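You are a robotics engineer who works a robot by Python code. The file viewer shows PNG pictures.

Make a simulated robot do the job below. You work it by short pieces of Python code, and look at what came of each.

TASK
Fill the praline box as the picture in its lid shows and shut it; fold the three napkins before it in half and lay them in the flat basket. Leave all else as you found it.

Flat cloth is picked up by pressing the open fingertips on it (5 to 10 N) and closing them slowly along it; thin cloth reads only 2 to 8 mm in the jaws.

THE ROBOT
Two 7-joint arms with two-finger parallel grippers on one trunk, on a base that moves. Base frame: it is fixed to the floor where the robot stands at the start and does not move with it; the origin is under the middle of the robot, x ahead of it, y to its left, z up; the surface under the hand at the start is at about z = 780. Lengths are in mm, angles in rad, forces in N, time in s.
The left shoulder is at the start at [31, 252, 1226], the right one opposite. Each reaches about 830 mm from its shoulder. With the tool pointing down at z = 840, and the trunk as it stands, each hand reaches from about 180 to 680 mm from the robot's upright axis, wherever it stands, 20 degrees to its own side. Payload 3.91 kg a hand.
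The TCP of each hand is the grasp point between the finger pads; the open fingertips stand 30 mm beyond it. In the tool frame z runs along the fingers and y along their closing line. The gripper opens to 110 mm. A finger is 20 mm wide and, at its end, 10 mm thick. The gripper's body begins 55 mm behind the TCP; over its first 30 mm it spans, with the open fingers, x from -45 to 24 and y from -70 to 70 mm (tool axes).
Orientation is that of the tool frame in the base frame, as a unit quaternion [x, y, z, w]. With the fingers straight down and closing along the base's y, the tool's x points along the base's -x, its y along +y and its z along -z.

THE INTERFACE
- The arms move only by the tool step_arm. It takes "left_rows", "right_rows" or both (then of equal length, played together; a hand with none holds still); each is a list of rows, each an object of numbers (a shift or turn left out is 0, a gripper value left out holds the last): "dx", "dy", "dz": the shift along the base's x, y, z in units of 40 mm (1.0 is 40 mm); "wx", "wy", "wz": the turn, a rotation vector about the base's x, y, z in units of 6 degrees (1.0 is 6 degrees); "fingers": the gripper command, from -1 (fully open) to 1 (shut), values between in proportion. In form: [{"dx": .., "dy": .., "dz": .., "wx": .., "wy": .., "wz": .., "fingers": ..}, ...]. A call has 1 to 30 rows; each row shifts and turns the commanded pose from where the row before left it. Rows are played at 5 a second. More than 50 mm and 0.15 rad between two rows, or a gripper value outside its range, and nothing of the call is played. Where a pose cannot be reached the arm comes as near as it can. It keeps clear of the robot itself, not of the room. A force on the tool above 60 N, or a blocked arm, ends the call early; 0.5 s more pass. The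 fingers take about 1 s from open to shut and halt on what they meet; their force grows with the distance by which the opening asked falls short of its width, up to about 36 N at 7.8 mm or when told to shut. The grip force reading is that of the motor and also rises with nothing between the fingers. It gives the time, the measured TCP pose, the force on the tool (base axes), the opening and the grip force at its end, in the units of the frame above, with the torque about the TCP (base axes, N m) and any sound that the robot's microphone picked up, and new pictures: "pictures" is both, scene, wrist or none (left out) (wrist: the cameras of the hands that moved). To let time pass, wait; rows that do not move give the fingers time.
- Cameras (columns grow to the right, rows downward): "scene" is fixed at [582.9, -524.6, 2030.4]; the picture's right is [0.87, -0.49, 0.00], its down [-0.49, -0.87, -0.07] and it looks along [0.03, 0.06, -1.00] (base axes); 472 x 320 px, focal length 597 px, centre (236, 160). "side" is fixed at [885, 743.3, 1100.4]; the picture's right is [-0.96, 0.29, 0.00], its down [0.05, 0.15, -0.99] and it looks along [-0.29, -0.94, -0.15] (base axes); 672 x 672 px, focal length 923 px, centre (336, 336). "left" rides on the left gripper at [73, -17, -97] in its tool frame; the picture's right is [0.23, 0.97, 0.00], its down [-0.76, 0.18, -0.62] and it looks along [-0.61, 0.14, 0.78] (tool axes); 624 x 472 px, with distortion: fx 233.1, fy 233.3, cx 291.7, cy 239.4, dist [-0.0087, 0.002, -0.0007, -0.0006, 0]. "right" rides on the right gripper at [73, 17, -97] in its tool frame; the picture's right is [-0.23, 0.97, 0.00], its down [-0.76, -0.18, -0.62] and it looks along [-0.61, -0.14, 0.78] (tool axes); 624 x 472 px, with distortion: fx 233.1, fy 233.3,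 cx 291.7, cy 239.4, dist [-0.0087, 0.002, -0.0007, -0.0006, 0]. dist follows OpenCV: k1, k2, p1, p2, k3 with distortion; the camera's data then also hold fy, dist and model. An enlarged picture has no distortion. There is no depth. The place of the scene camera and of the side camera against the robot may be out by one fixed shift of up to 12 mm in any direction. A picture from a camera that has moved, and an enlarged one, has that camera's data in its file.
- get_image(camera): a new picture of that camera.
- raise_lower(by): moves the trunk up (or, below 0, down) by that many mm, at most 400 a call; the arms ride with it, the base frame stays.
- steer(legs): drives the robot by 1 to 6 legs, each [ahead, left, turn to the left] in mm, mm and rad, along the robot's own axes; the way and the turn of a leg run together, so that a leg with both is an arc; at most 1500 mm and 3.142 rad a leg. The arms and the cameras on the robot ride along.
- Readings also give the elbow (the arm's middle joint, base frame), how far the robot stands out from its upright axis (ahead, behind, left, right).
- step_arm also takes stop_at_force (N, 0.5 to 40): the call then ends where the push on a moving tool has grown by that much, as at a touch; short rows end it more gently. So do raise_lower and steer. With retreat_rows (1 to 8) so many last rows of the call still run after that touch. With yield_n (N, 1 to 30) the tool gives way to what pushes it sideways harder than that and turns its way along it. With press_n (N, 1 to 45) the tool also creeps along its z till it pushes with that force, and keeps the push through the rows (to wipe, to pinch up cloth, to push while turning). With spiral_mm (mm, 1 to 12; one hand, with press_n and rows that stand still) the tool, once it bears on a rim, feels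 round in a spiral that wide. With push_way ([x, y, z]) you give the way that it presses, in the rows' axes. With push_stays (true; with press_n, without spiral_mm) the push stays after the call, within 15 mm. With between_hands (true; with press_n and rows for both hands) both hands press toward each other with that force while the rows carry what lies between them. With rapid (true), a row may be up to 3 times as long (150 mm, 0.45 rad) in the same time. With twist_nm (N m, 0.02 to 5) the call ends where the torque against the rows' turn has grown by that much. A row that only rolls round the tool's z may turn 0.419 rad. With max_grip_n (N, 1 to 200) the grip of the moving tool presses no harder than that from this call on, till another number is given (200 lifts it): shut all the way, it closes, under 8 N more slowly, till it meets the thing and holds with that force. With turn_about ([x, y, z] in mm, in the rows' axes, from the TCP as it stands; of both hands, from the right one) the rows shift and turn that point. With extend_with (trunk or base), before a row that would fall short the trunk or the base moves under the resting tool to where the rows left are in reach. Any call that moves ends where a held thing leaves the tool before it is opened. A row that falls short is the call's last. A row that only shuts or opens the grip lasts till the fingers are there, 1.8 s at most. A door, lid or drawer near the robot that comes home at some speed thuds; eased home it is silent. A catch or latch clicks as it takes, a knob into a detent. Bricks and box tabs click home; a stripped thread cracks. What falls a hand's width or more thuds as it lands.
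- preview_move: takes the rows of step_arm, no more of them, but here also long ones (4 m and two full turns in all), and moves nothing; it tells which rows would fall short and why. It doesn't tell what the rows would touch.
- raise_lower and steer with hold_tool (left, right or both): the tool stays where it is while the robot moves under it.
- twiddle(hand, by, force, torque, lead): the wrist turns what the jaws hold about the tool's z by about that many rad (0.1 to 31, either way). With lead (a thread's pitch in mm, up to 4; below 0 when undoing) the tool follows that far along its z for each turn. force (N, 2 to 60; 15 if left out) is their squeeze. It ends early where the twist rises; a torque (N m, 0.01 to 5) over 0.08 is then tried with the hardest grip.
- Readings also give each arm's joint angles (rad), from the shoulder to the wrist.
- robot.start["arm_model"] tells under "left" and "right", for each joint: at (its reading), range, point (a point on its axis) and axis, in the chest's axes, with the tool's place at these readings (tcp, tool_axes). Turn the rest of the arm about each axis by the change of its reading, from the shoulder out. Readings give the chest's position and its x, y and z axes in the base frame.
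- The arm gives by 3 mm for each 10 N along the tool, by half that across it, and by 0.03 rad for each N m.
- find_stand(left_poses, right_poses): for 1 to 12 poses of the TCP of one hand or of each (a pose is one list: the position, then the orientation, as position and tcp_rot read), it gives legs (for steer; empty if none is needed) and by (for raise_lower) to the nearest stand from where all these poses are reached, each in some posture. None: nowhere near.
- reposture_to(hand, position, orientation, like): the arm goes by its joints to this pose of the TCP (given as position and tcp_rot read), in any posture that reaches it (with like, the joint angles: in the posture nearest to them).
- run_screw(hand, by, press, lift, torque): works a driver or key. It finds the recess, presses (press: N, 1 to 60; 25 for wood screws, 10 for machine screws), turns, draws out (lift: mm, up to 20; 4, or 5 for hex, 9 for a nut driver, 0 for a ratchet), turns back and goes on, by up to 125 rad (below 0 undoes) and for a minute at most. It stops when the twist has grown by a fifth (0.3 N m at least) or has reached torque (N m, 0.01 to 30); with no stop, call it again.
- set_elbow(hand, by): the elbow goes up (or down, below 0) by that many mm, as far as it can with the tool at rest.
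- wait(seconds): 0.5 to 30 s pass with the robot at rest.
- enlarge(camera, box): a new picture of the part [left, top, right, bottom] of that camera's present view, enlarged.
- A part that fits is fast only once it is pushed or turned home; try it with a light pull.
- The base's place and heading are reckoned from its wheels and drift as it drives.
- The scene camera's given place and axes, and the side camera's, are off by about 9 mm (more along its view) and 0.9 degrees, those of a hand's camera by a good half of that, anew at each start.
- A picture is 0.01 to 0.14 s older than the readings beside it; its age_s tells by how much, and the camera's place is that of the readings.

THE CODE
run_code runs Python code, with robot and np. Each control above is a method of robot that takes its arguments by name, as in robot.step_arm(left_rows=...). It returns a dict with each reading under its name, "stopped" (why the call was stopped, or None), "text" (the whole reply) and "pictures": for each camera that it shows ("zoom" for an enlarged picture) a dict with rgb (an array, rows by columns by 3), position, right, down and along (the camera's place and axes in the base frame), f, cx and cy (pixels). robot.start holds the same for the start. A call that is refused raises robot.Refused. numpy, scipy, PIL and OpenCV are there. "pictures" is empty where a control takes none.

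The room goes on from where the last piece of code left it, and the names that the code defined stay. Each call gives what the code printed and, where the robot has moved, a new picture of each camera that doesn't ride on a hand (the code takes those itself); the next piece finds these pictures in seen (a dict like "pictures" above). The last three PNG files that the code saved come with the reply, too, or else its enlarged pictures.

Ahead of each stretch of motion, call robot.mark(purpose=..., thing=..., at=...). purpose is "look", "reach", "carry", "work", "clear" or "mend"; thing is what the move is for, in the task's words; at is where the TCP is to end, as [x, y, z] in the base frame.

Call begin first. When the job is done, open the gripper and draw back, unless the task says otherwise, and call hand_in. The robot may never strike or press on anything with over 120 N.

Request:
begin()

```text
The code runs in /workdir/runs/start0.
time: 0.0
left_position: [433.2, -30.1, 1030.9]
left_tcp_rot: [-0.004, 1.0, -0.001, 0.003]
left_contact_force: [0.0, 0.0, 0.0]
left_moment: [0.0, 0.0, 0.0]
left_gripper_width: 109.9
left_gripper_force: 0.2
left_joint angles: [1.784, 0.147, -1.52, 1.593, 1.513, -1.613, 1.452]
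left_elbow: [364.0, 270.9, 1209.1]
right_position: [355.2, -364.9, 1032.1]
right_tcp_rot: [-0.003, 1.0, 0.004, 0.001]
right_contact_force: [0.0, 0.0, 0.0]
right_moment: [0.0, 0.0, 0.0]
right_gripper_width: 109.9
right_gripper_force: 0.1
right_joint angles: [-0.168, 2.388, 0.026, 2.204, 2.011, -0.764, 0.639]
right_elbow: [160.0, -479.0, 1433.9]
trunk travel left (down, up): [-479.0, 35.0]
robot x, y, heading: [-0.3, -3.5, -0.002]
stands out: [480.0, 280.0, 320.0, 560.0]
chest position: [11.8, -0.1, 1231.1]
chest axes: [[0.9645, 0.0, -0.2641], [0.0, 1.0, 0.0], [0.2641, 0.0, 0.9645]]
at 0 s; pictures: scene, side
```

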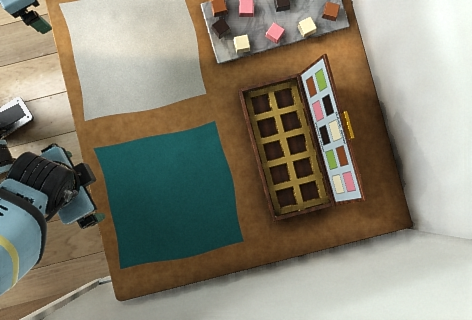

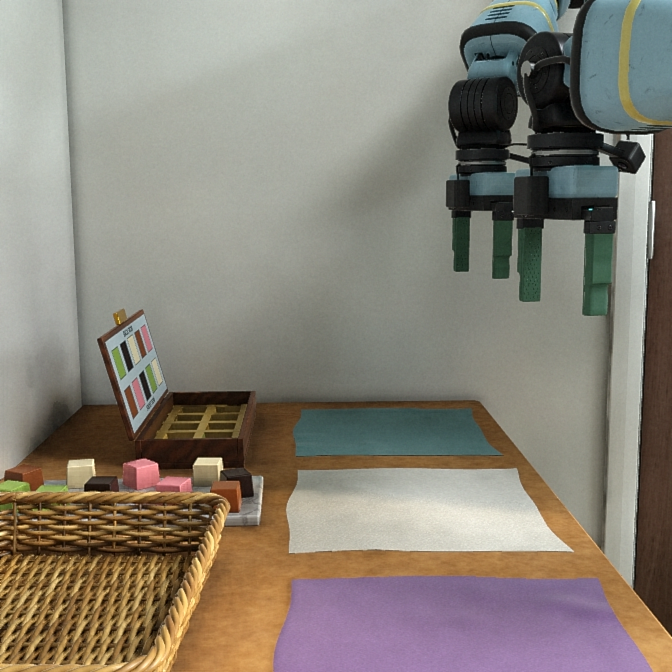

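```python
import numpy as np, json
from PIL import Image
print(robot.start.keys())
for k,v in robot.start.items():
    if k not in ('pictures','text'):
        print(k, v)
for c,p in robot.start['pictures'].items():
    print(c,{k:(v if k!='rgb' else v.shape) for k,v in p.items()})
L=robot.get_image(camera='left'); R=robot.get_image(camera='right')
print(L.keys())
for r,n in ((L,'left'),(R,'right')):
    p=r['pictures'][n]
    print(n,{k:(v if k!='rgb' else v.shape) for k,v in p.items()})
    Image.fromarray(p['rgb']).save(n+'0.png')
```

```text
dict_keys(['stopped', 'text', 'time', 'left_position', 'left_tcp_rot', 'left_contact_force', 'left_moment', 'left_gripper_width', 'left_gripper_force', 'left_joint angles', 'left_elbow', 'right_position', 'right_tcp_rot', 'right_contact_force', 'right_moment', 'right_gripper_width', 'right_gripper_force', 'right_joint angles', 'right_elbow', 'trunk travel left (down, up)', 'robot x, y, heading', 'stands out', 'chest position', 'chest axes', 'pictures', 'arm_model'])
stopped None
time 0.0
left_position [433.2, -30.1, 1030.9]
left_tcp_rot [-0.004, 1.0, -0.001, 0.003]
left_contact_force [0.0, 0.0, 0.0]
left_moment [0.0, 0.0, 0.0]
left_gripper_width 109.9
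left_gripper_force 0.2
left_joint angles [1.784, 0.147, -1.52, 1.593, 1.513, -1.613, 1.452]
left_elbow [364.0, 270.9, 1209.1]
right_position [355.2, -364.9, 1032.1]
right_tcp_rot [-0.003, 1.0, 0.004, 0.001]
right_contact_force [0.0, 0.0, 0.0]
right_moment [0.0, 0.0, 0.0]
right_gripper_width 109.9
right_gripper_force 0.1
right_joint angles [-0.168, 2.388, 0.026, 2.204, 2.011, -0.764, 0.639]
right_elbow [160.0, -479.0, 1433.9]
trunk travel left (down, up) [-479.0, 35.0]
robot x, y, heading [-0.3, -3.5, -0.002]
stands out [480.0, 280.0, 320.0, 560.0]
chest position [11.8, -0.1, 1231.1]
chest axes [[0.9645, 0.0, -0.2641], [0.0, 1.0, 0.0], [0.2641, 0.0, 0.9645]]
arm_model {'left': {'at': [1.78373, 0.14608, -1.52088, 1.59418, 1.51337, -1.61216, 1.45194], 'range': [[-1.15192, 2.96706], [-0.40143, 2.56563], [-2.56563, 2.56563], [0.03491, 2.51327], [-2.86234, 2.86234], [-2.00713, 2.00713], [-3.00197, 3.00197]], 'point': [[20.0, 182.0, 0.0], [20.0, 252.0, 0.0], [116.6, 266.5, 20.9], [345.8, 270.8, 72.0], [385.6, 177.0, 85.6], [408.3, -30.1, 101.2], [423.1, -30.1, 48.2]], 'axis': [[0.0, -1.0, 0.0], [-0.2113, 0.0, 0.9774], [-0.967, -0.1455, -0.209], [0.2181, -0.0494, -0.9747], [-0.1089, 0.9913, -0.0746], [-0.9557, -0.125, -0.2664], [-0.2686, 0.0012, 0.9632]], 'slides': [False, False, False, False, False, False, False], 'tcp': [459.4, -30.3, -81.8], 'tool_axes': [[-0.9632, -0.0064, -0.2686], [-0.0058, 1.0, -0.0028], [0.2686, -0.0012, -0.9632]]}, 'right': {'at': [-0.16685, 2.38709, 0.0267, 2.2047, 2.01132, -0.7648, 0.63914], 'range': [[-1.15192, 2.96706], [-0.40143, 2.56563], [-2.56563, 2.56563], [0.03491, 2.51327], [-2.86234, 2.86234], [-2.00713, 2.00713], [-3.00197, 3.00197]], 'point': [[20.0, -182.0, 0.0], [20.0, -252.0, 0.0], [32.1, -320.4, 71.7], [90.0, -479.4, 234.7], [181.7, -454.2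, 195.8], [333.2, -366.1, 82.0], [347.8, -365.7, 29.0]], 'axis': [[0.0, -1.0, 0.0], [-0.9861, 0.0, 0.1662], [0.1211, -0.6849, 0.7185], [0.0875, 0.7284, 0.6796], [0.725, 0.4213, -0.5449], [0.5806, -0.7994, 0.1545], [0.2666, 0.0073, -0.9638]], 'slides': [False, False, False, False, False, False, False], 'tcp': [383.8, -364.8, -101.1], 'tool_axes': [[-0.9638, -0.0053, -0.2666], [-0.0071, 1.0, 0.0056], [0.2666, 0.0073, -0.9638]]}}
scene {'position': array([ 582.9, -524.6, 2030.4]), 'right': array([ 0.8723, -0.489 ,  0.    ]), 'down': array([-0.4879, -0.8702, -0.0686]), 'along': array([ 0.0336,  0.0599, -0.9976]), 'f': 597.1, 'cx': 236.0, 'cy': 160.0, 'age_s': 0.071, 'rgb': (320, 472, 3)}
right {'position': array([ 281.7, -348.6, 1128.7]), 'right': array([0.2218, 0.975 , 0.008 ]), 'down': array([ 0.7602, -0.178 ,  0.6249]), 'along': array([ 0.6106, -0.1325, -0.7807]), 'f': 233.1, 'cx': 291.7, 'cy': 239.4, 'fy': 233.3, 'dist': array([-0.0087,  0.002 , -0.0007, -0.0006,  0.    ]), 'model': 'radial', 'age_s': 0.044, 'rgb': (472, 624, 3)}
left {'position': array([ 360.4,  -48.1, 1127.9]), 'right': array([-0.2333,  0.9724, -0.0021]), 'down': array([0.7569, 0.1831, 0.6273]), 'along': array([ 0.6104,  0.1448, -0.7787]), 'f': 233.1, 'cx': 291.7, 'cy': 239.4, 'fy': 233.3, 'dist': array([-0.0087,  0.002 , -0.0007, -0.0006,  0.    ]), 'model': 'radial', 'age_s': 0.015, 'rgb': (472, 624, 3)}
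side {'position': array([ 885. ,  743.3, 1100.4]), 'right': array([-0.9556,  0.2945,  0.    ]), 'down': array([ 0.0451,  0.1463, -0.9882]), 'along': array([-0.2911, -0.9444, -0.1531]), 'f': 923.2, 'cx': 336.0, 'cy': 336.0, 'age_s': 0.106, 'rgb': (672, 672, 3)}
dict_keys(['stopped', 'text', 'taken', 'pictures'])
left {'position': array([ 360.4,  -48.1, 1127.9]), 'right': array([-0.2333,  0.9724, -0.0021]), 'down': array([0.7569, 0.1831, 0.6273]), 'along': array([ 0.6104,  0.1448, -0.7787]), 'f': 233.1, 'cx': 291.7, 'cy': 239.4, 'fy': 233.3, 'dist': array([-0.0087,  0.002 , -0.0007, -0.0006,  0.    ]), 'model': 'radial', 'age_s': 0.015, 'rgb': (472, 624, 3)}
right {'position': array([ 281.7, -348.6, 1128.7]), 'right': array([0.2218, 0.975 , 0.008 ]), 'down': array([ 0.7602, -0.178 ,  0.6249]), 'along': array([ 0.6106, -0.1325, -0.7807]), 'f': 233.1, 'cx': 291.7, 'cy': 239.4, 'fy': 233.3, 'dist': array([-0.0087,  0.002 , -0.0007, -0.0006,  0.    ]), 'model': 'radial', 'age_s': 0.044, 'rgb': (472, 624, 3)}
at 0 s; pictures: left0.png, right0.png
```

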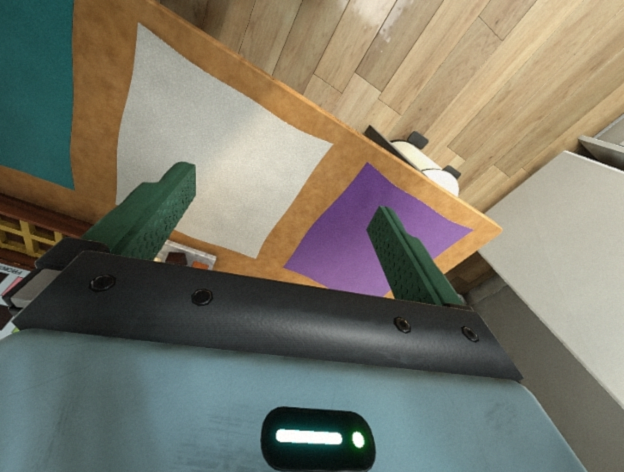

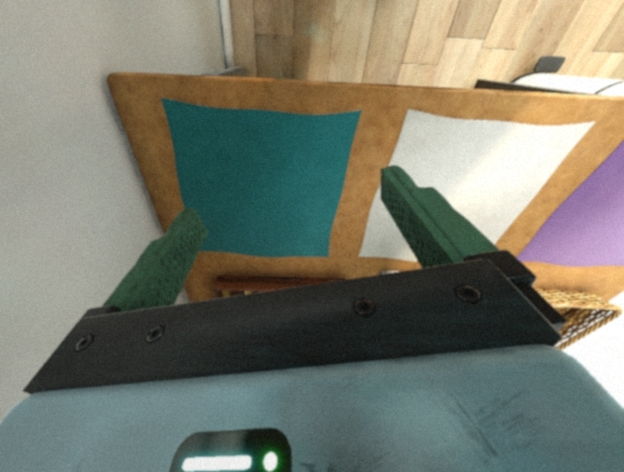

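```python
Z={}
def zoom(cam,box,name):
    r=robot.enlarge(camera=cam,box=box)
    p=r['pictures']['zoom']; Z[name]=p
    print(name,{k:(v if k!='rgb' else v.shape) for k,v in p.items()})
    Image.fromarray(p['rgb']).save(name+'.png')
    return p
zoom('scene',[225,45,385,225],'z_box')
zoom('side',[85,295,275,485],'z_lid')
zoom('side',[0,430,280,560],'z_pral')
```

```text
z_box {'position': array([ 582.9, -524.6, 2030.4]), 'right': array([ 0.8723, -0.489 ,  0.    ]), 'down': array([-0.4879, -0.8702, -0.0686]), 'along': array([ 0.0336,  0.0599, -0.9976]), 'f': 1061.6, 'cx': 113.3, 'cy': 204.4, 'age_s': 0.071, 'rgb': (320, 472, 3)}
z_lid {'position': array([ 885. ,  743.3, 1100.4]), 'right': array([-0.9556,  0.2945,  0.    ]), 'down': array([ 0.0451,  0.1463, -0.9882]), 'along': array([-0.2911, -0.9444, -0.1531]), 'f': 3265.0, 'cx': 887.7, 'cy': 145.0, 'age_s': 0.106, 'rgb': (672, 672, 3)}
z_pral {'position': array([ 885. ,  743.3, 1100.4]), 'right': array([-0.9556,  0.2945,  0.    ]), 'down': array([ 0.0451,  0.1463, -0.9882]), 'along': array([-0.2911, -0.9444, -0.1531]), 'f': 2215.6, 'cx': 806.4, 'cy': -45.6, 'age_s': 0.106, 'rgb': (672, 672, 3)}
at 0 s; pictures: z_box.png, z_lid.png, z_pral.png
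```

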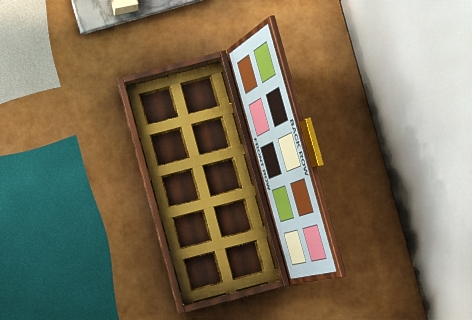

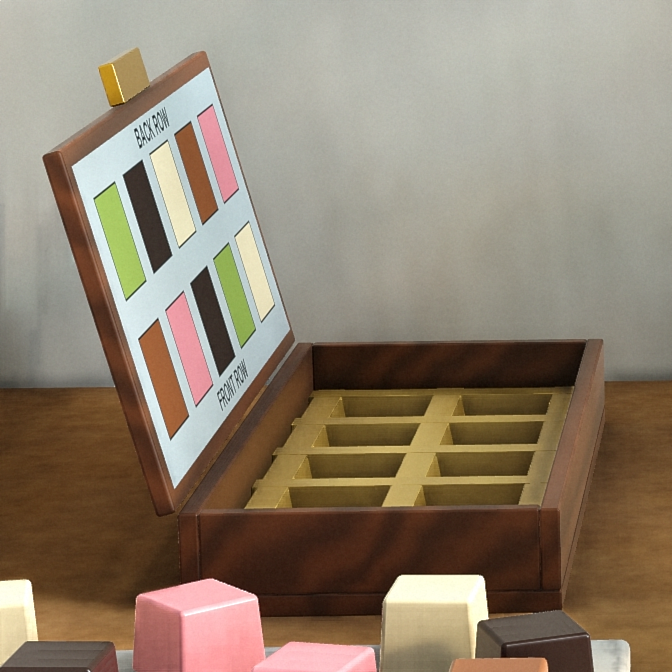

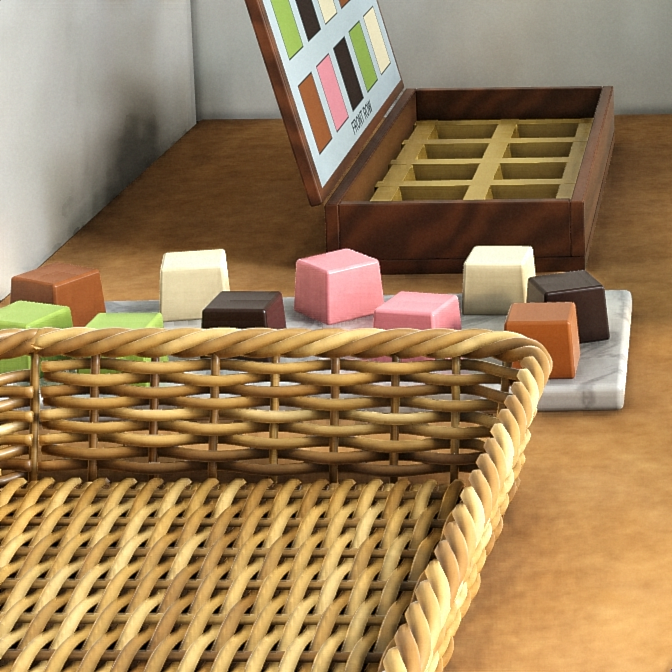

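```python
import cv2
def ray(p,u,v):
    if 'dist' in p and p.get('dist') is not None:
        K=np.array([[p['f'],0,p['cx']],[0,p.get('fy',p['f']),p['cy']],[0,0,1]])
        x,y=cv2.undistortPoints(np.array([[[u,v]]],float),K,np.array(p['dist'],float))[0,0]
    else:
        x=(u-p['cx'])/p['f']; y=(v-p['cy'])/p['f']
    d=np.array(p['along'])+x*np.array(p['right'])+y*np.array(p['down'])
    return np.array(p['position'],float), d/np.linalg.norm(d)
def onz(p,u,v,z):
    o,d=ray(p,u,v); return o+d*(z-o[2])/d[2]
def proj(p,X):
    X=np.array(X,float)-np.array(p['position'])
    x=X@np.array(p['right'])/(X@np.array(p['along'])); y=X@np.array(p['down'])/(X@np.array(p['along']))
    if 'dist' in p and p.get('dist') is not None:
        k1,k2,p1,p2,k3=p['dist']; r2=x*x+y*y; s=1+k1*r2+k2*r2*r2+k3*r2**3
        x,y=x*s+2*p1*x*y+p2*(r2+2*x*x), y*s+p1*(r2+2*y*y)+2*p2*x*y
    return np.array([p['f']*x+p['cx'], p.get('fy',p['f'])*y+p['cy']])
def tri(*obs):
    A=np.zeros((3,3));b=np.zeros(3);rs=[]
    for p,u,v in obs:
        o,d=ray(p,u,v); M=np.eye(3)-np.outer(d,d); A+=M;b+=M@o; rs.append((o,M))
    X=np.linalg.solve(A,b)
    return X,[float(np.linalg.norm(M@(X-o))) for o,M in rs]
def up(name,k=2,src=None):
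    im=Image.fromarray((src or Z[name])['rgb']); im=im.resize((im.width*k,im.height*k),Image.BICUBIC); im.save(name+'_u.png')
np.set_printoptions(precision=1,suppress=True)
S0=robot.start['pictures']['scene']; D0=robot.start['pictures']['side']
zoom('scene',[195,0,355,108],'z_plate'); 
zoom('scene',[230,70,348,150],'z_boxA'); 
zoom('scene',[245,145,363,225],'z_boxB');
up('z_plate');up('z_boxA');up('z_boxB')
```

```text
z_plate {'position': array([ 582.9, -524.6, 2030.4]), 'right': array([ 0.9, -0.5,  0. ]), 'down': array([-0.5, -0.9, -0.1]), 'along': array([ 0. ,  0.1, -1. ]), 'f': 1761.5, 'cx': 120.9, 'cy': 472.0, 'age_s': 0.071, 'rgb': (320, 472, 3)}
z_boxA {'position': array([ 582.9, -524.6, 2030.4]), 'right': array([ 0.9, -0.5,  0. ]), 'down': array([-0.5, -0.9, -0.1]), 'along': array([ 0. ,  0.1, -1. ]), 'f': 2388.5, 'cx': 24.0, 'cy': 360.0, 'age_s': 0.071, 'rgb': (320, 472, 3)}
z_boxB {'position': array([ 582.9, -524.6, 2030.4]), 'right': array([ 0.9, -0.5,  0. ]), 'down': array([-0.5, -0.9, -0.1]), 'along': array([ 0. ,  0.1, -1. ]), 'f': 2388.5, 'cx': -36.0, 'cy': 60.0, 'age_s': 0.071, 'rgb': (320, 472, 3)}
at 0 s; pictures: z_plate_u.png, z_boxA_u.png, z_boxB_u.png
```

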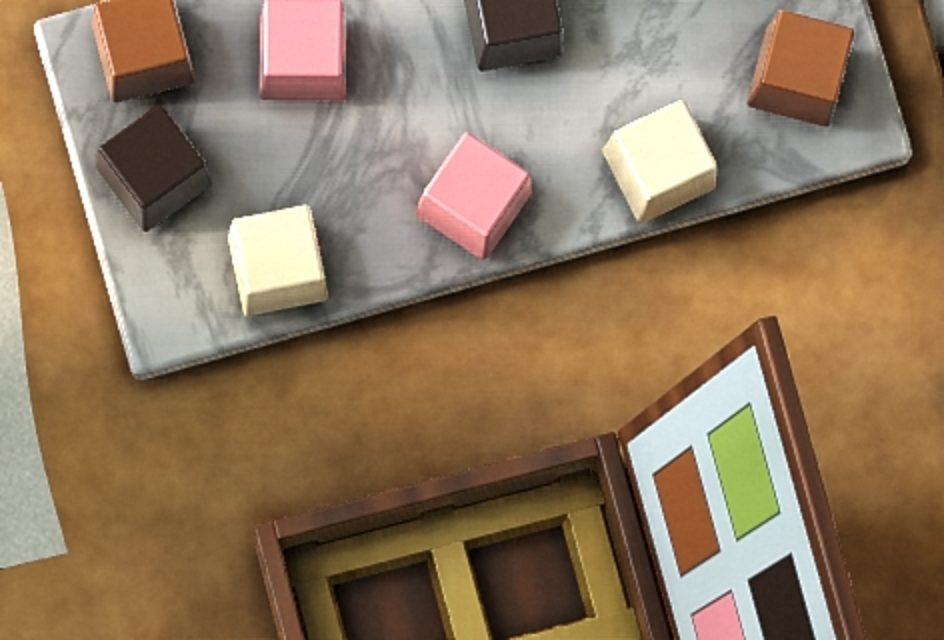

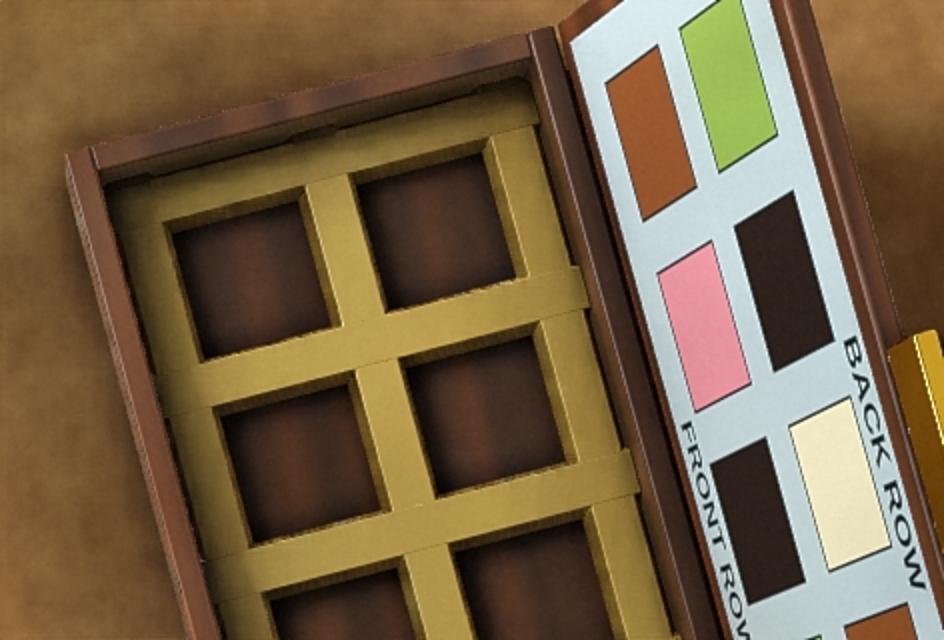

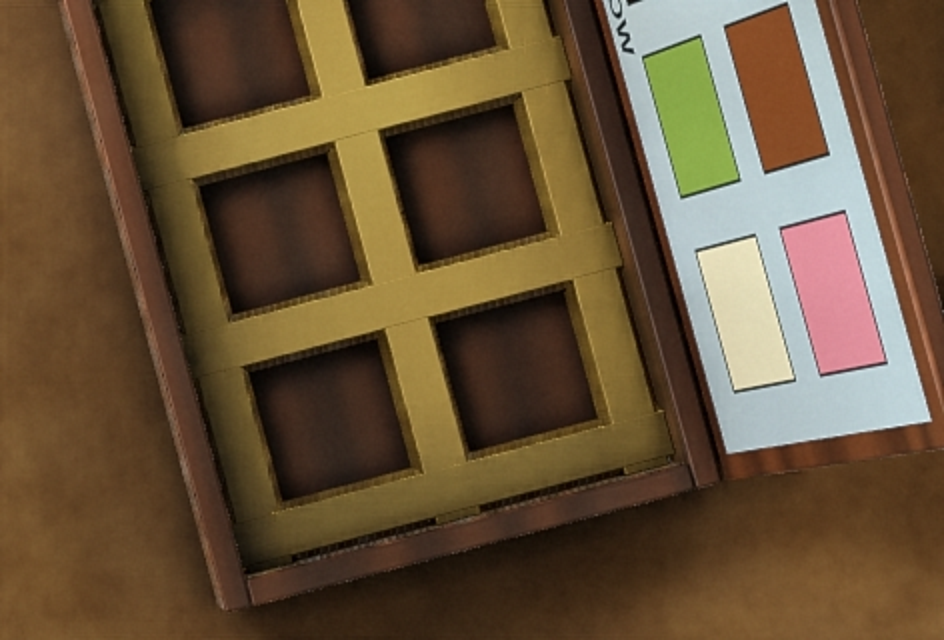

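```python
np.set_printoptions(precision=1,suppress=True)
L0=L['pictures']['left']; R0=R['pictures']['right']
print('table corners scene', onz(S0,117,300,780), onz(S0,413,228,780), onz(S0,47,0,780), onz(S0,352,0,780))
print('table corners side', onz(D0,478,401,780), onz(D0,82,405,780), onz(D0,672,645,780))
print('table corner R', onz(R0,108,73,780), 'L', onz(L0,503,229,780), onz(L0,160,2,780))
print('teal scene',[onz(S0,*q,781) for q in [(94,149),(215,121),(244,241),(120,268)]])
print('teal side',[onz(D0,*q,781) for q in [(503,455),(296,456),(302,409),(470,408)]])
print('teal R',[onz(R0,*q,781) for q in [(361,111),(329,256),(162,98)]])
print('white scene',[onz(S0,*q,781) for q in [(85,121),(206,94),(59,3)]])
print('white side',[onz(D0,*q,781) for q in [(516,468),(298,470),(574,551),(289,552)]])
print('white L',[onz(L0,*q,781) for q in [(138,22),(333,144),(256,258)]])
print('white R',[onz(R0,*q,781) for q in [(409,109),(359,257),(596,121)]])
print('purple side',[onz(D0,*q,781) for q in [(598,578),(294,578)]])
print('purple L',[onz(L0,*q,781) for q in [(368,162),(284,267),(473,230)]])
print('tri teal corners')
print(tri((S0,94,149),(D0,503,455),(R0,361,111)))
print(tri((S0,215,121),(D0,296,456),(R0,329,256)))
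print(tri((S0,120,268),(D0,470,408),(R0,162,98)))
print(tri((S0,85,121),(D0,516,468),(R0,409,109),(L0,138,22)))
print(tri((D0,574,551),(R0,596,121),(L0,333,144)))
print(tri((D0,289,552),(L0,256,258)))
zoom('side',[0,470,260,672],'z_bask')
zoom('side',[260,380,672,672],'z_nap')
zoom('side',[430,120,660,350],'z_hands')
```

```text
table corners scene [ 268.8 -582.2  780. ] [ 877.2 -753.6  780. ] [440.2  47.3 780. ] [1009.1 -271.7  780. ]
table corners side [ 259.2 -535.6  780. ] [ 850.  -688.9  780. ] [471.9 221.3 780. ]
table corner R [ 250.8 -568.   780. ] L [517.  392.9 780. ] [ 352.7 -193.8  780. ]
teal scene [array([ 376.2, -283.6,  781. ]), array([ 626.7, -356.1,  781. ]), array([ 557. , -604.9,  781. ]), array([ 305.7, -527.7,  781. ])]
teal side [array([ 363.3, -250. ,  781. ]), array([ 608.4, -321. ,  781. ]), array([ 536.5, -560.2,  781. ]), array([ 293.5, -492.1,  781. ])]
teal R [array([ 361.4, -269.2,  781. ]), array([ 613. , -343.4,  781. ]), array([ 289.1, -518.2,  781. ])]
white scene [array([ 387.7, -222.2,  781. ]), array([ 638.1, -296.6,  781. ]), array([459.6,  28.5, 781. ])]
white side [array([ 374. , -196.3,  781. ]), array([ 620.9, -264.1,  781. ]), array([445.8,  47.9, 781. ]), array([692.3, -25.6, 781. ])]
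white L [array([ 374.7, -218.6,  781. ]), array([447.2,  33.1, 781. ]), array([696.9, -43.1, 781. ])]
white R [array([ 373.1, -206.6,  781. ]), array([ 629.9, -284. ,  781. ]), array([445.9,  48.9, 781. ])]
purple side [array([458.4, 105.9, 781. ]), array([702.3,  30.7, 781. ])]
purple L [array([459.6,  93.4, 781. ]), array([708.9,  18.1, 781. ]), array([531.6, 338.8, 781. ])]
tri teal corners
(array([ 363.7, -272.2,  772.7]), [14.292040172071916, 11.055740300979254, 4.858700749924684])
(array([ 615.5, -347.5,  775.1]), [13.820175857554624, 13.567381066562605, 4.682525040744792])
(array([ 290.9, -523.3,  771.3]), [13.057815763466298, 11.55688414841958, 1.6229723419463629])
(array([ 375.5, -213.6,  778.2]), [13.710042817628294, 9.67312283241004, 7.9248004291528575, 5.7751377598658635])
(array([444.5,  39.7, 781.7]), [4.672698954503882, 5.585188316784625, 7.1822643622088815])
(array([692.4, -40.9, 778.8]), [5.225651091736892, 5.225651091736875])
z_bask {'position': array([ 885. ,  743.3, 1100.4]), 'right': array([-1. ,  0.3,  0. ]), 'down': array([ 0. ,  0.1, -1. ]), 'along': array([-0.3, -0.9, -0.2]), 'f': 2386.0, 'cx': 868.4, 'cy': -196.4, 'age_s': 0.106, 'rgb': (672, 672, 3)}
z_nap {'position': array([ 885. ,  743.3, 1100.4]), 'right': array([-1. ,  0.3,  0. ]), 'down': array([ 0. ,  0.1, -1. ]), 'along': array([-0.3, -0.9, -0.2]), 'f': 1505.7, 'cx': 124.0, 'cy': 124.0, 'age_s': 0.106, 'rgb': (672, 672, 3)}
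z_hands {'position': array([ 885. ,  743.3, 1100.4]), 'right': array([-1. ,  0.3,  0. ]), 'down': array([ 0. ,  0.1, -1. ]), 'along': array([-0.3, -0.9, -0.2]), 'f': 2697.2, 'cx': -274.6, 'cy': 631.1, 'age_s': 0.106, 'rgb': (672, 672, 3)}
at 0 s; pictures: z_bask.png, z_nap.png, z_hands.png
```

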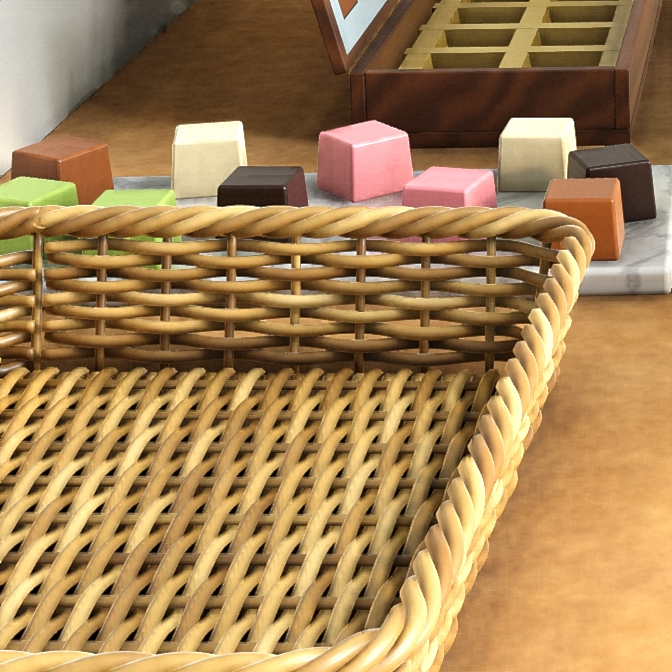

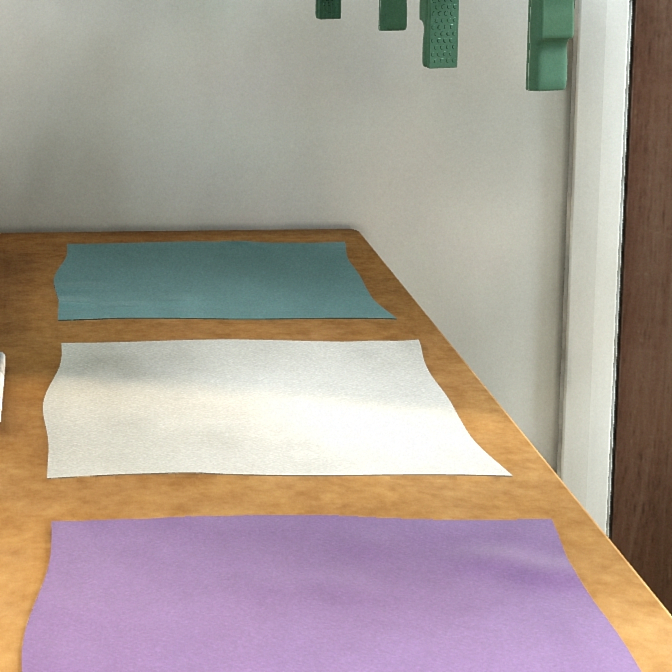

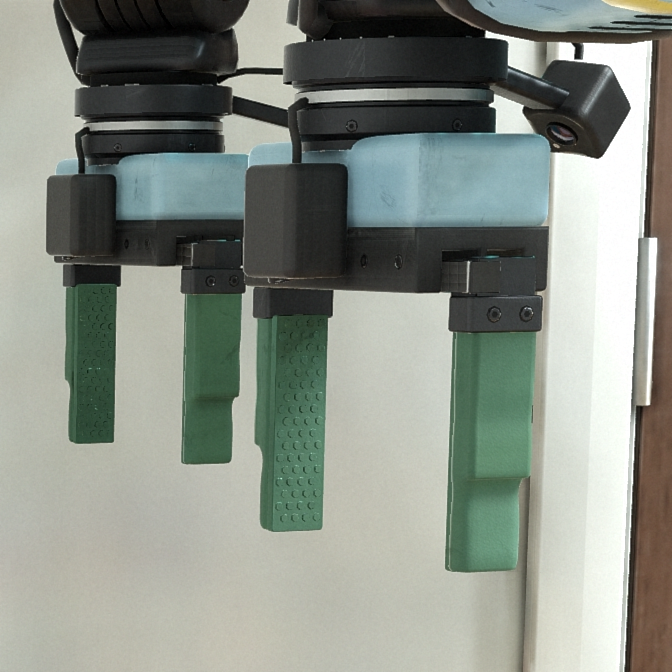

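```python
TH=-0.283
A_=np.array([np.cos(TH),np.sin(TH),0]);B_=np.array([-np.sin(TH),np.cos(TH),0])
def T(X): X=np.array(X,float); return np.array([X@A_,X@B_,X[2]])
def W(a,b,z): return a*A_+b*B_+np.array([0,0,z])
zp=Z['z_plate']
pr={'brown1':(138,35),'pink1':(303,35),'dark1':(515,0),'dark2':(150,155),'white1':(275,248),'pink2':(476,183),'white2':(662,150),'brown2':(806,58)}
for k,(u,v) in pr.items(): print(k,T(onz(zp,u/2,v/2,812)))
print('plate',[T(onz(zp,u/2,v/2,790)) for u,v in [(35,20),(135,377),(912,160)]])
zA=Z['z_boxA'];zB=Z['z_boxB']
print('box rim',[T(onz(zA,u/2,v/2,820)) for u,v in [(66,155),(553,28)]],[T(onz(zB,u/2,v/2,820)) for u,v in [(222,610),(720,483)]])
print('cells',[T(onz(zA,u/2,v/2,800)) for u,v in [(164,222),(305,186),(341,326),(201,362),(350,173),(492,136),(527,277),(386,313)]])
print('cells',[T(onz(zB,u/2,v/2,800)) for u,v in [(244,367),(385,330),(422,473),(279,510),(431,318),(573,282),(608,424),(466,460)]])
zl=Z['z_lid']; zb=Z['z_box']
for n,o in {'rim front +b':((zA,33,77.5),(zl,559,508)),'rim front -b':((zB,111,305),(zl,603,340)),'rim back +b':((zA,276,14),(zl,180,515)),
 'lid top +b':((zp,380,160),(zl,62,153)),'lid top -b':((zb,339,277),(zl,205,52))}.items():
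    X,e=tri(*o); print(n,T(X),e)
print('side box bottom',T(onz(zl,561,612,780)),T(onz(zl,182,618,780)))
zk=Z['z_bask']
for z in (820,830,840): print('basket rim',z,[T(onz(zk,u,v,z)) for u,v in [(585,222),(38,220),(425,650),(0,660)]])
print('basket floor',[T(onz(zk,u,v,786)) for u,v in [(500,372),(38,372)]])
from scipy.spatial.transform import Rotation as Rot
def Rdown(yaw,tilt=0):
    # yaw: heading of tool's -x ; tilt>0 : fingers lean away (ahead)
    R0_=np.array([[-1,0,0],[0,1,0],[0,0,-1.]])
    return Rot.from_rotvec([0,0,yaw])*Rot.from_rotvec([0,-tilt,0])*Rot.from_matrix(R0_)
def pose(P,R): return [float(x) for x in P]+[float(x) for x in R.as_quat()]
for nm,ps in {'far pral':[W(960,0,830)],'box':[W(790,-130,840),W(840,-330,840)],'all':[W(960,0,830),W(720,30,830),W(790,-130,840),W(840,-330,840)]}.items():
    for h in ('left','right'):
        try:
            r=robot.find_stand(**{h+'_poses':[pose(p,Rdown(TH)) for p in ps]}); print(nm,h,r['text'])
        except Exception as e: print(nm,h,e)
```

```text
brown1 [762.2  62.3 812. ]
pink1 [818.9  49.1 812. ]
dark1 [894.7  44.5 812. ]
dark2 [756.6  19.3 812. ]
white1 [792.  -23.1 812. ]
pink2 [866.1 -16.4 812. ]
white2 [932.7 -19.7 812. ]
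brown2 [989.9   1.  812. ]
plate [array([728.4,  83.3, 790. ]), array([734.2, -51.6, 790. ]), array([1023.2,  -37.7,  790. ])]
box rim [array([ 762.3, -119.6,  820. ]), array([ 891.5, -115.7,  820. ])] [array([ 769.3, -397.2,  820. ]), array([ 899.2, -394.6,  820. ])]
cells [array([ 784.1, -138.8,  800. ]), array([ 822. , -137.9,  800. ]), array([ 822.7, -175.8,  800. ]), array([ 785.1, -176.7,  800. ]), array([ 834.2, -137.2,  800. ]), array([ 872.4, -136.1,  800. ]), array([ 872.7, -174.2,  800. ]), array([ 834.8, -175.1,  800. ])]
cells [array([ 790.2, -338.9,  800. ]), array([ 827.7, -337.8,  800. ]), array([ 828.4, -375.7,  800. ]), array([ 790.5, -376.6,  800. ]), array([ 840. , -337.5,  800. ]), array([ 877.8, -336.7,  800. ]), array([ 877.9, -374.3,  800. ]), array([ 840.2, -375. ,  800. ])]
rim front +b [ 749.8 -118.6  809.1] [13.059853045767776, 13.059853045768017]
rim front -b [ 755.7 -398.7  806.7] [14.271908726761376, 14.271908726761225]
rim back +b [ 878.8 -116.3  809.2] [14.080399811173942, 14.08039981117407]
lid top +b [ 913.4 -115.4  934.4] [13.888075254563239, 13.888075254563326]
lid top -b [ 919.2 -395.2  932.6] [13.879570095144022, 13.879570095143755]
side box bottom [734.3 -92.3 780. ] [859.2 -87.5 780. ]
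basket rim 820 [array([731.1, 133.4, 820. ]), array([928.7, 128. , 820. ]), array([737.4, 439.3, 820. ]), array([834.9, 442.4, 820. ])]
basket rim 830 [array([727.9, 162.9, 830. ]), array([918.5, 157.7, 830. ]), array([734. , 457.9, 830. ]), array([828.1, 460.8, 830. ])]
basket rim 840 [array([724.7, 192.4, 840. ]), array([908.3, 187.4, 840. ]), array([730.6, 476.5, 840. ]), array([821.2, 479.3, 840. ])]
basket floor [array([754.8, 188.7, 786. ]), array([911.5, 186.2, 786. ])]
far pral left legs: [[225.0, -150.0, 0.0], [0.0, 0.0, -1.047]]
by: -100.0
far pral right legs: [[300.0, 0.0, 0.0], [0.0, 0.0, 0.262]]
by: -100.0
box left legs: [[150.0, -225.0, 0.0], [0.0, 0.0, -1.047]]
by: -100.0
box right legs: [[225.0, -75.0, 0.0]]
by: -100.0
all left legs: [[225.0, -150.0, 0.0], [0.0, 0.0, -1.047]]
by: -100.0
all right legs: [[300.0, 0.0, 0.0], [0.0, 0.0, 0.262]]
by: -100.0
at 0 s; pictures: scene, side
```

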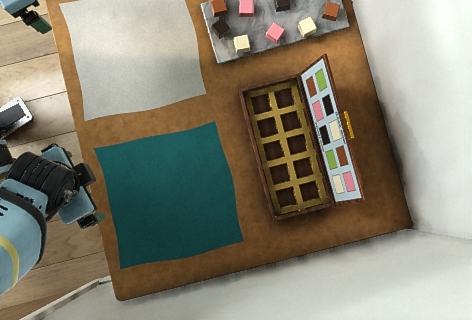

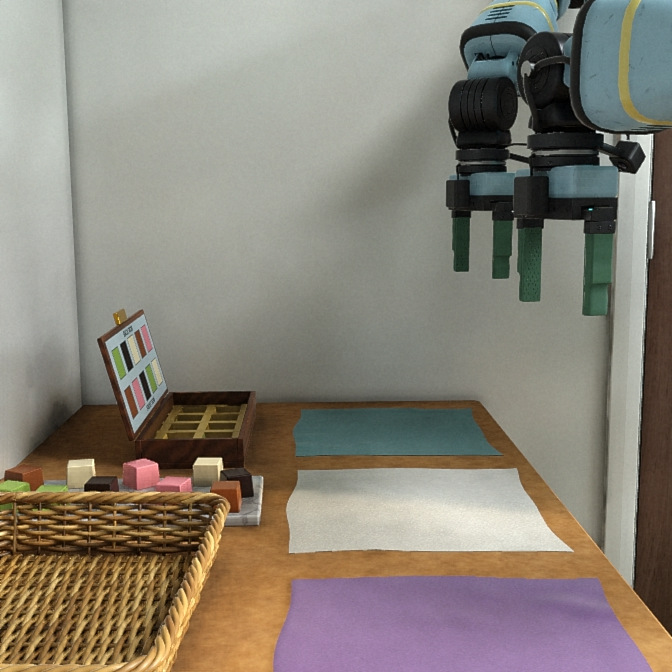

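```python
zoom('scene',[0,60,120,141],'z_base'); up('z_base')
zoom('scene',[0,225,140,320],'z_wall'); up('z_wall')
zoom('left',[340,90,520,230],'z_leg')
def fs(l=None,r=None):
    kw={}
    if l: kw['left_poses']=l
    if r: kw['right_poses']=r
    try:
        x=robot.find_stand(**kw)
    except Exception as e:
        return str(e)
    if not x.get('legs') and x.get('by') is None: return x['text']
    p=np.array([-0.3,-3.5]);h=-0.002
    for a,b,t in x['legs'] or []:
        p=p+np.array([a*np.cos(h)-b*np.sin(h),a*np.sin(h)+b*np.cos(h)]);h+=t
    return (x['legs'],x['by'],'-> a,b',T([p[0],p[1],0])[:2],'rel heading',round(np.degrees(h-TH)))
for a in (700,800,900,1000,1100,1200,1300):
    print(a,'both',fs([pose(W(a,130,830),Rdown(TH))],[pose(W(a,-130,830),Rdown(TH))]))
for a in (800,850,900,950):
    print(a,'basket',fs([pose(W(a,400,830),Rdown(TH))],[pose(W(a,220,830),Rdown(TH))]))
for a in (900,1000,1100,1200):
    print(a,'right',fs(None,[pose(W(a,0,830),Rdown(TH))]))
r=robot.preview_move(right_rows=[dict(dx=8,dy=2,dz=-4)]); print(r.keys(), r['text'])
r=robot.preview_move(right_rows=[dict(dx=10,dy=2,dz=-4)]); print(r['text'])
r=robot.preview_move(right_rows=[dict(dx=4,dy=2,dz=-4)]); print(r['text'])
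```

```text
z_base {'position': array([ 582.9, -524.6, 2030.4]), 'right': array([ 0.9, -0.5,  0. ]), 'down': array([-0.5, -0.9, -0.1]), 'along': array([ 0. ,  0.1, -1. ]), 'f': 2348.7, 'cx': 928.3, 'cy': 394.0, 'age_s': 0.071, 'rgb': (320, 472, 3)}
z_wall {'position': array([ 582.9, -524.6, 2030.4]), 'right': array([ 0.9, -0.5,  0. ]), 'down': array([-0.5, -0.9, -0.1]), 'along': array([ 0. ,  0.1, -1. ]), 'f': 2011.4, 'cx': 794.9, 'cy': -218.9, 'age_s': 0.071, 'rgb': (320, 472, 3)}
z_leg {'position': array([ 360.4,  -48.1, 1127.9]), 'right': array([-0.2,  1. , -0. ]), 'down': array([0.8, 0.2, 0.6]), 'along': array([ 0.6,  0.1, -0.8]), 'f': 779.0, 'cx': -154.0, 'cy': 502.3, 'age_s': 0.015, 'rgb': (471, 624, 3)}
700 both ([[225.0, -75.0, 0.0]], -100.0, '-> a,b', array([237.7, -13.1]), 'rel heading', 16)
800 both ([[300.0, -150.0, 0.0]], -100.0, '-> a,b', array([330.5, -64.4]), 'rel heading', 16)
900 both ([[375.0, -75.0, 0.0], [0.0, 0.0, -0.262]], -100.0, '-> a,b', array([381.8,  28.5]), 'rel heading', 1)
1000 both ([[375.0, -75.0, 0.0], [0.0, 0.0, -0.262]], -100.0, '-> a,b', array([381.8,  28.5]), 'rel heading', 1)
1100 both legs: None
by: None
1200 both legs: None
by: None
1300 both legs: None
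by: None
800 basket ([[300.0, 75.0, 0.0]], -200.0, '-> a,b', array([268.1, 151.8]), 'rel heading', 16)
850 basket ([[300.0, 75.0, 0.0]], -200.0, '-> a,b', array([268.1, 151.8]), 'rel heading', 16)
900 basket ([[300.0, 0.0, 0.0]], -200.0, '-> a,b', array([288.9,  79.8]), 'rel heading', 16)
950 basket ([[375.0, 75.0, 0.0], [0.0, 0.0, -0.262]], -200.0, '-> a,b', array([340.2, 172.6]), 'rel heading', 1)
900 right ([[300.0, 0.0, 0.0]], -100.0, '-> a,b', array([288.9,  79.8]), 'rel heading', 16)
1000 right ([[300.0, 0.0, 0.0], [0.0, 0.0, 0.262]], -100.0, '-> a,b', array([288.9,  79.8]), 'rel heading', 31)
1100 right legs: None
by: None
1200 right legs: None
by: None
dict_keys(['stopped', 'text', 'right hand would fall short', 'pictures']) right hand would fall short: row 1 (row 1: joint 1, 2 at its end (1 is at the shoulder); short by 111.0 mm and 0.0 rad; the last pose is in reach with the trunk moved by -50.0 mm; with extend_with the robot looks for a place from which the rows are in reach)
right hand would fall short: row 1 (row 1: joint 1, 2 at its end (1 is at the shoulder); short by 181.0 mm and 0.0 rad; no clear posture reaches the last pose from here; it does with the base 100.0 mm ahead and 0.0 to the left and the trunk moved by -150.0; with extend_with the robot looks for a place from which the rows are in reach)
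every row is in reach
at 0 s; pictures: scene, side, z_wall.png, z_wall_u.png, z_leg.png
```

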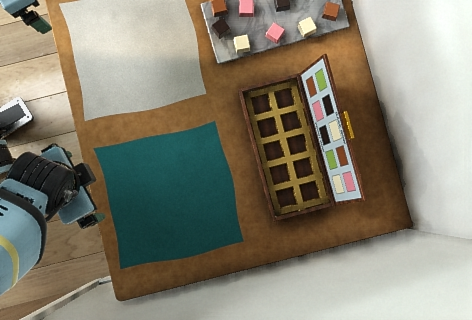

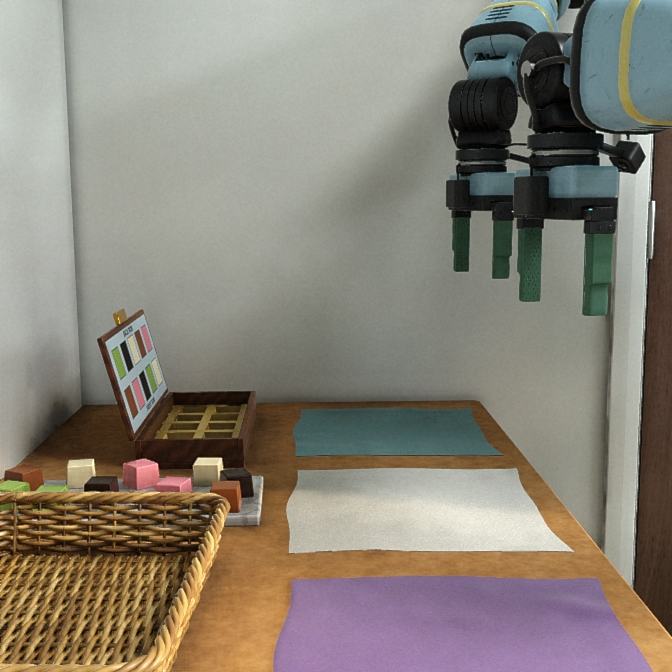

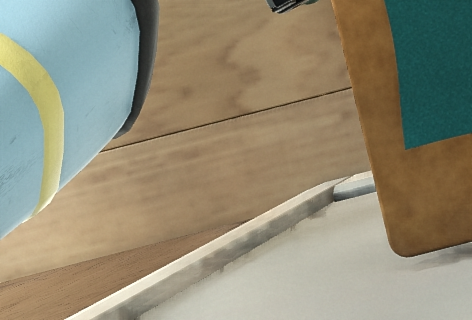

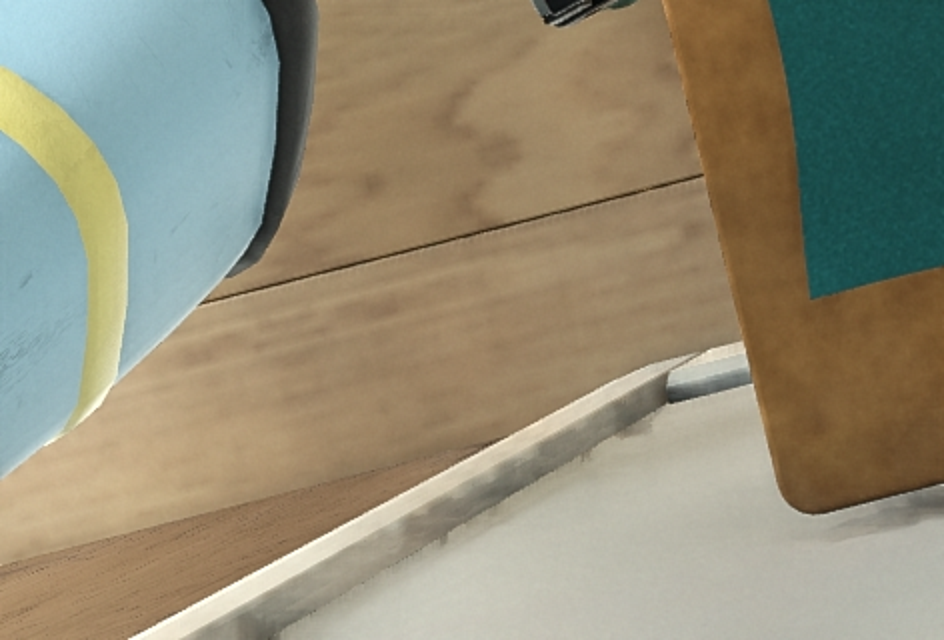

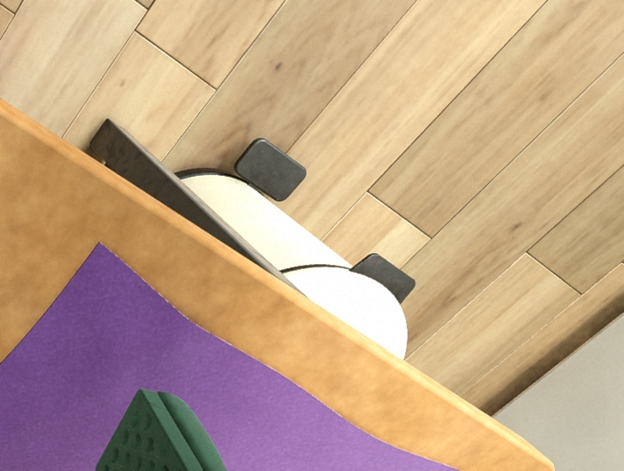

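```python
up('z_base')
zoom('scene',[0,0,80,54],'z_lh'); up('z_lh')
zoom('scene',[30,135,180,237],'z_rh'); up('z_rh')
zw=Z['z_wall']
print('wall base',T(onz(zw,745/2,343/2,0)),T(onz(zw,0,565/2,0)),T(onz(zw,500/2,440/2,0)))
print('leg',T(onz(Z['z_leg'],108,119,0)),T(onz(Z['z_leg'],88,150,0)))
```

```text
z_lh {'position': array([ 582.9, -524.6, 2030.4]), 'right': array([ 0.9, -0.5,  0. ]), 'down': array([-0.5, -0.9, -0.1]), 'along': array([ 0. ,  0.1, -1. ]), 'f': 3523.1, 'cx': 1392.4, 'cy': 944.0, 'age_s': 0.071, 'rgb': (320, 472, 3)}
z_rh {'position': array([ 582.9, -524.6, 2030.4]), 'right': array([ 0.9, -0.5,  0. ]), 'down': array([-0.5, -0.9, -0.1]), 'along': array([ 0. ,  0.1, -1. ]), 'f': 1873.3, 'cx': 647.0, 'cy': 78.4, 'age_s': 0.071, 'rgb': (320, 472, 3)}
wall base [ 238.6 -490.1    0. ] [-145.5 -513.2    0. ] [ 109.5 -509.3    0. ]
leg [407.8 480.6   0. ] [450.9 483.3  -0. ]
at 0 s; pictures: z_lh_u.png, z_rh.png, z_rh_u.png
```

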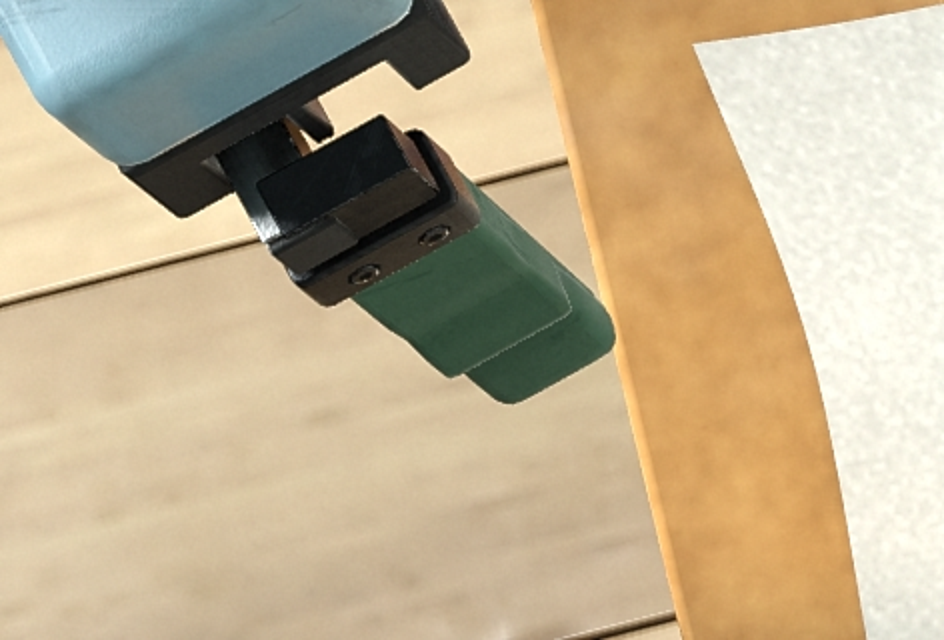

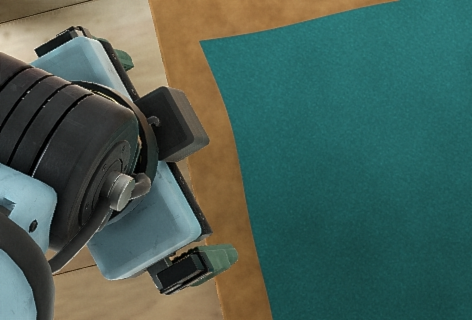

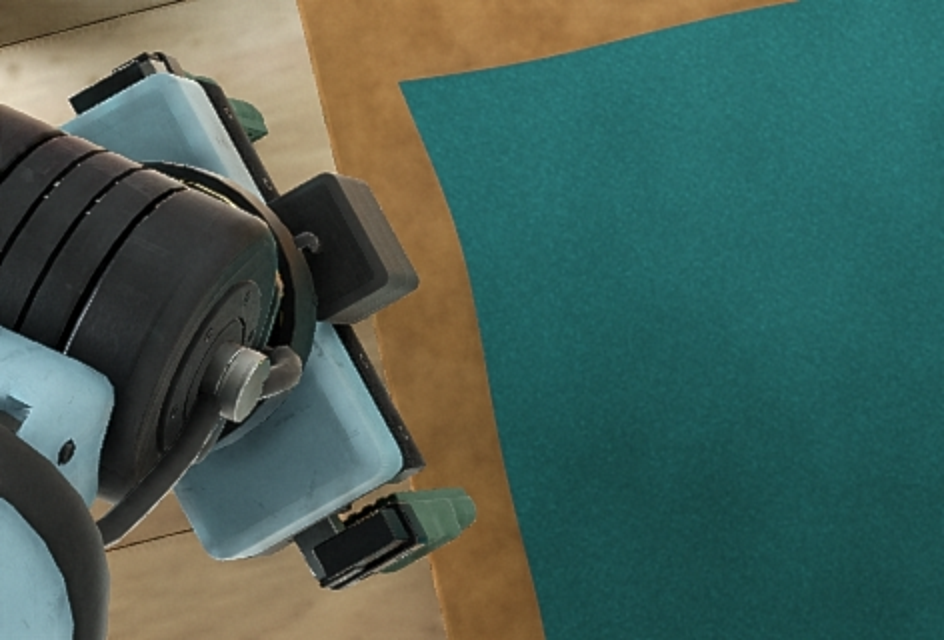

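```python
from PIL import ImageDraw
SZ={'scene':(472,320),'side':(672,672),'left':(624,472),'right':(624,472)}
def zat(cam,u,v,k=6):
    w,h=SZ[cam]; bw,bh=w/k,h/k
    x0=min(max(u-bw/2,0),w-bw); y0=min(max(v-bh/2,0),h-bh)
    return robot.enlarge(camera=cam,box=[int(x0),int(y0),int(x0+bw),int(y0+bh)])['pictures']['zoom']
def conv(p,q,u,v):
    o,d=ray(p,u,v); return proj(q,o+d*1000)
def montage(items,name,s=60,k=2,cols=6):
    ims=[]
    for lab,q,(u,v) in items:
        im=Image.fromarray(q['rgb']).transform((2*s*k,2*s*k),Image.AFFINE,(1/k,0,u+.5-s,0,1/k,v+.5-s),Image.BICUBIC)
        d=ImageDraw.Draw(im); c=s*k
        for a,b in (((c-14,c),(c-4,c)),((c+4,c),(c+14,c)),((c,c-14),(c,c-4)),((c,c+4),(c,c+14))): d.line([a,b],fill=(255,0,0))
        d.text((2,2),lab,fill=(255,255,0)); ims.append(im)
    n=2*s*k; rows=(len(ims)+cols-1)//cols
    M=Image.new('RGB',(n*cols,n*rows))
    for i,im in enumerate(ims): M.paste(im,((i%cols)*n,(i//cols)*n))
    M.save(name)
P0={'scene':S0,'side':D0,'left':L0,'right':R0}
raw={
'tNL':{'scene':(94,149),'side':(503,455),'right':(361,111)},
'tFL':{'scene':(215,121),'side':(296,456),'right':(329,256),'left':(74,190)},
'tFR':{'scene':(244,241),'side':(302,409)},
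'tNR':{'scene':(120,268),'side':(471,408),'right':(162,98)},
'wNR':{'scene':(85,121),'side':(516,468),'right':(409,109),'left':(138,22)},
'wFR':{'scene':(206,94),'side':(298,470),'right':(359,257)},
'wNL':{'scene':(59,3),'side':(574,551),'right':(596,121),'left':(333,144)},
'wFL':{'side':(289,552),'left':(256,258)},
'pNR':{'side':(598,578),'left':(368,162)},
'pFR':{'side':(293,579),'left':(284,267)},
'pNL':{'left':(473,230)},
}
OBS={};items=[]
for n,dd in raw.items():
    for c,(u,v) in dd.items():
        q=zat(c,u,v,6 if c in('scene',) else 4); uv=conv(P0[c],q,u,v)
        g=cv2.cvtColor(q['rgb'],cv2.COLOR_RGB2LAB).astype(np.float32)
        ch=g[...,2] if n[0] in 'wt' else g[...,2]
        ch=cv2.GaussianBlur(ch,(0,0),1.0)
        pt=cv2.cornerSubPix(ch,np.array([[uv]],np.float32),(12,12),(2,2),(3,40,0.01))[0,0]
        OBS[(n,c)]=(q,float(pt[0]),float(pt[1])); items.append((n+' '+c,q,pt))
montage(items,'m.png',s=40,k=2,cols=7)
```

```text
at 0 s; pictures: m.png
```

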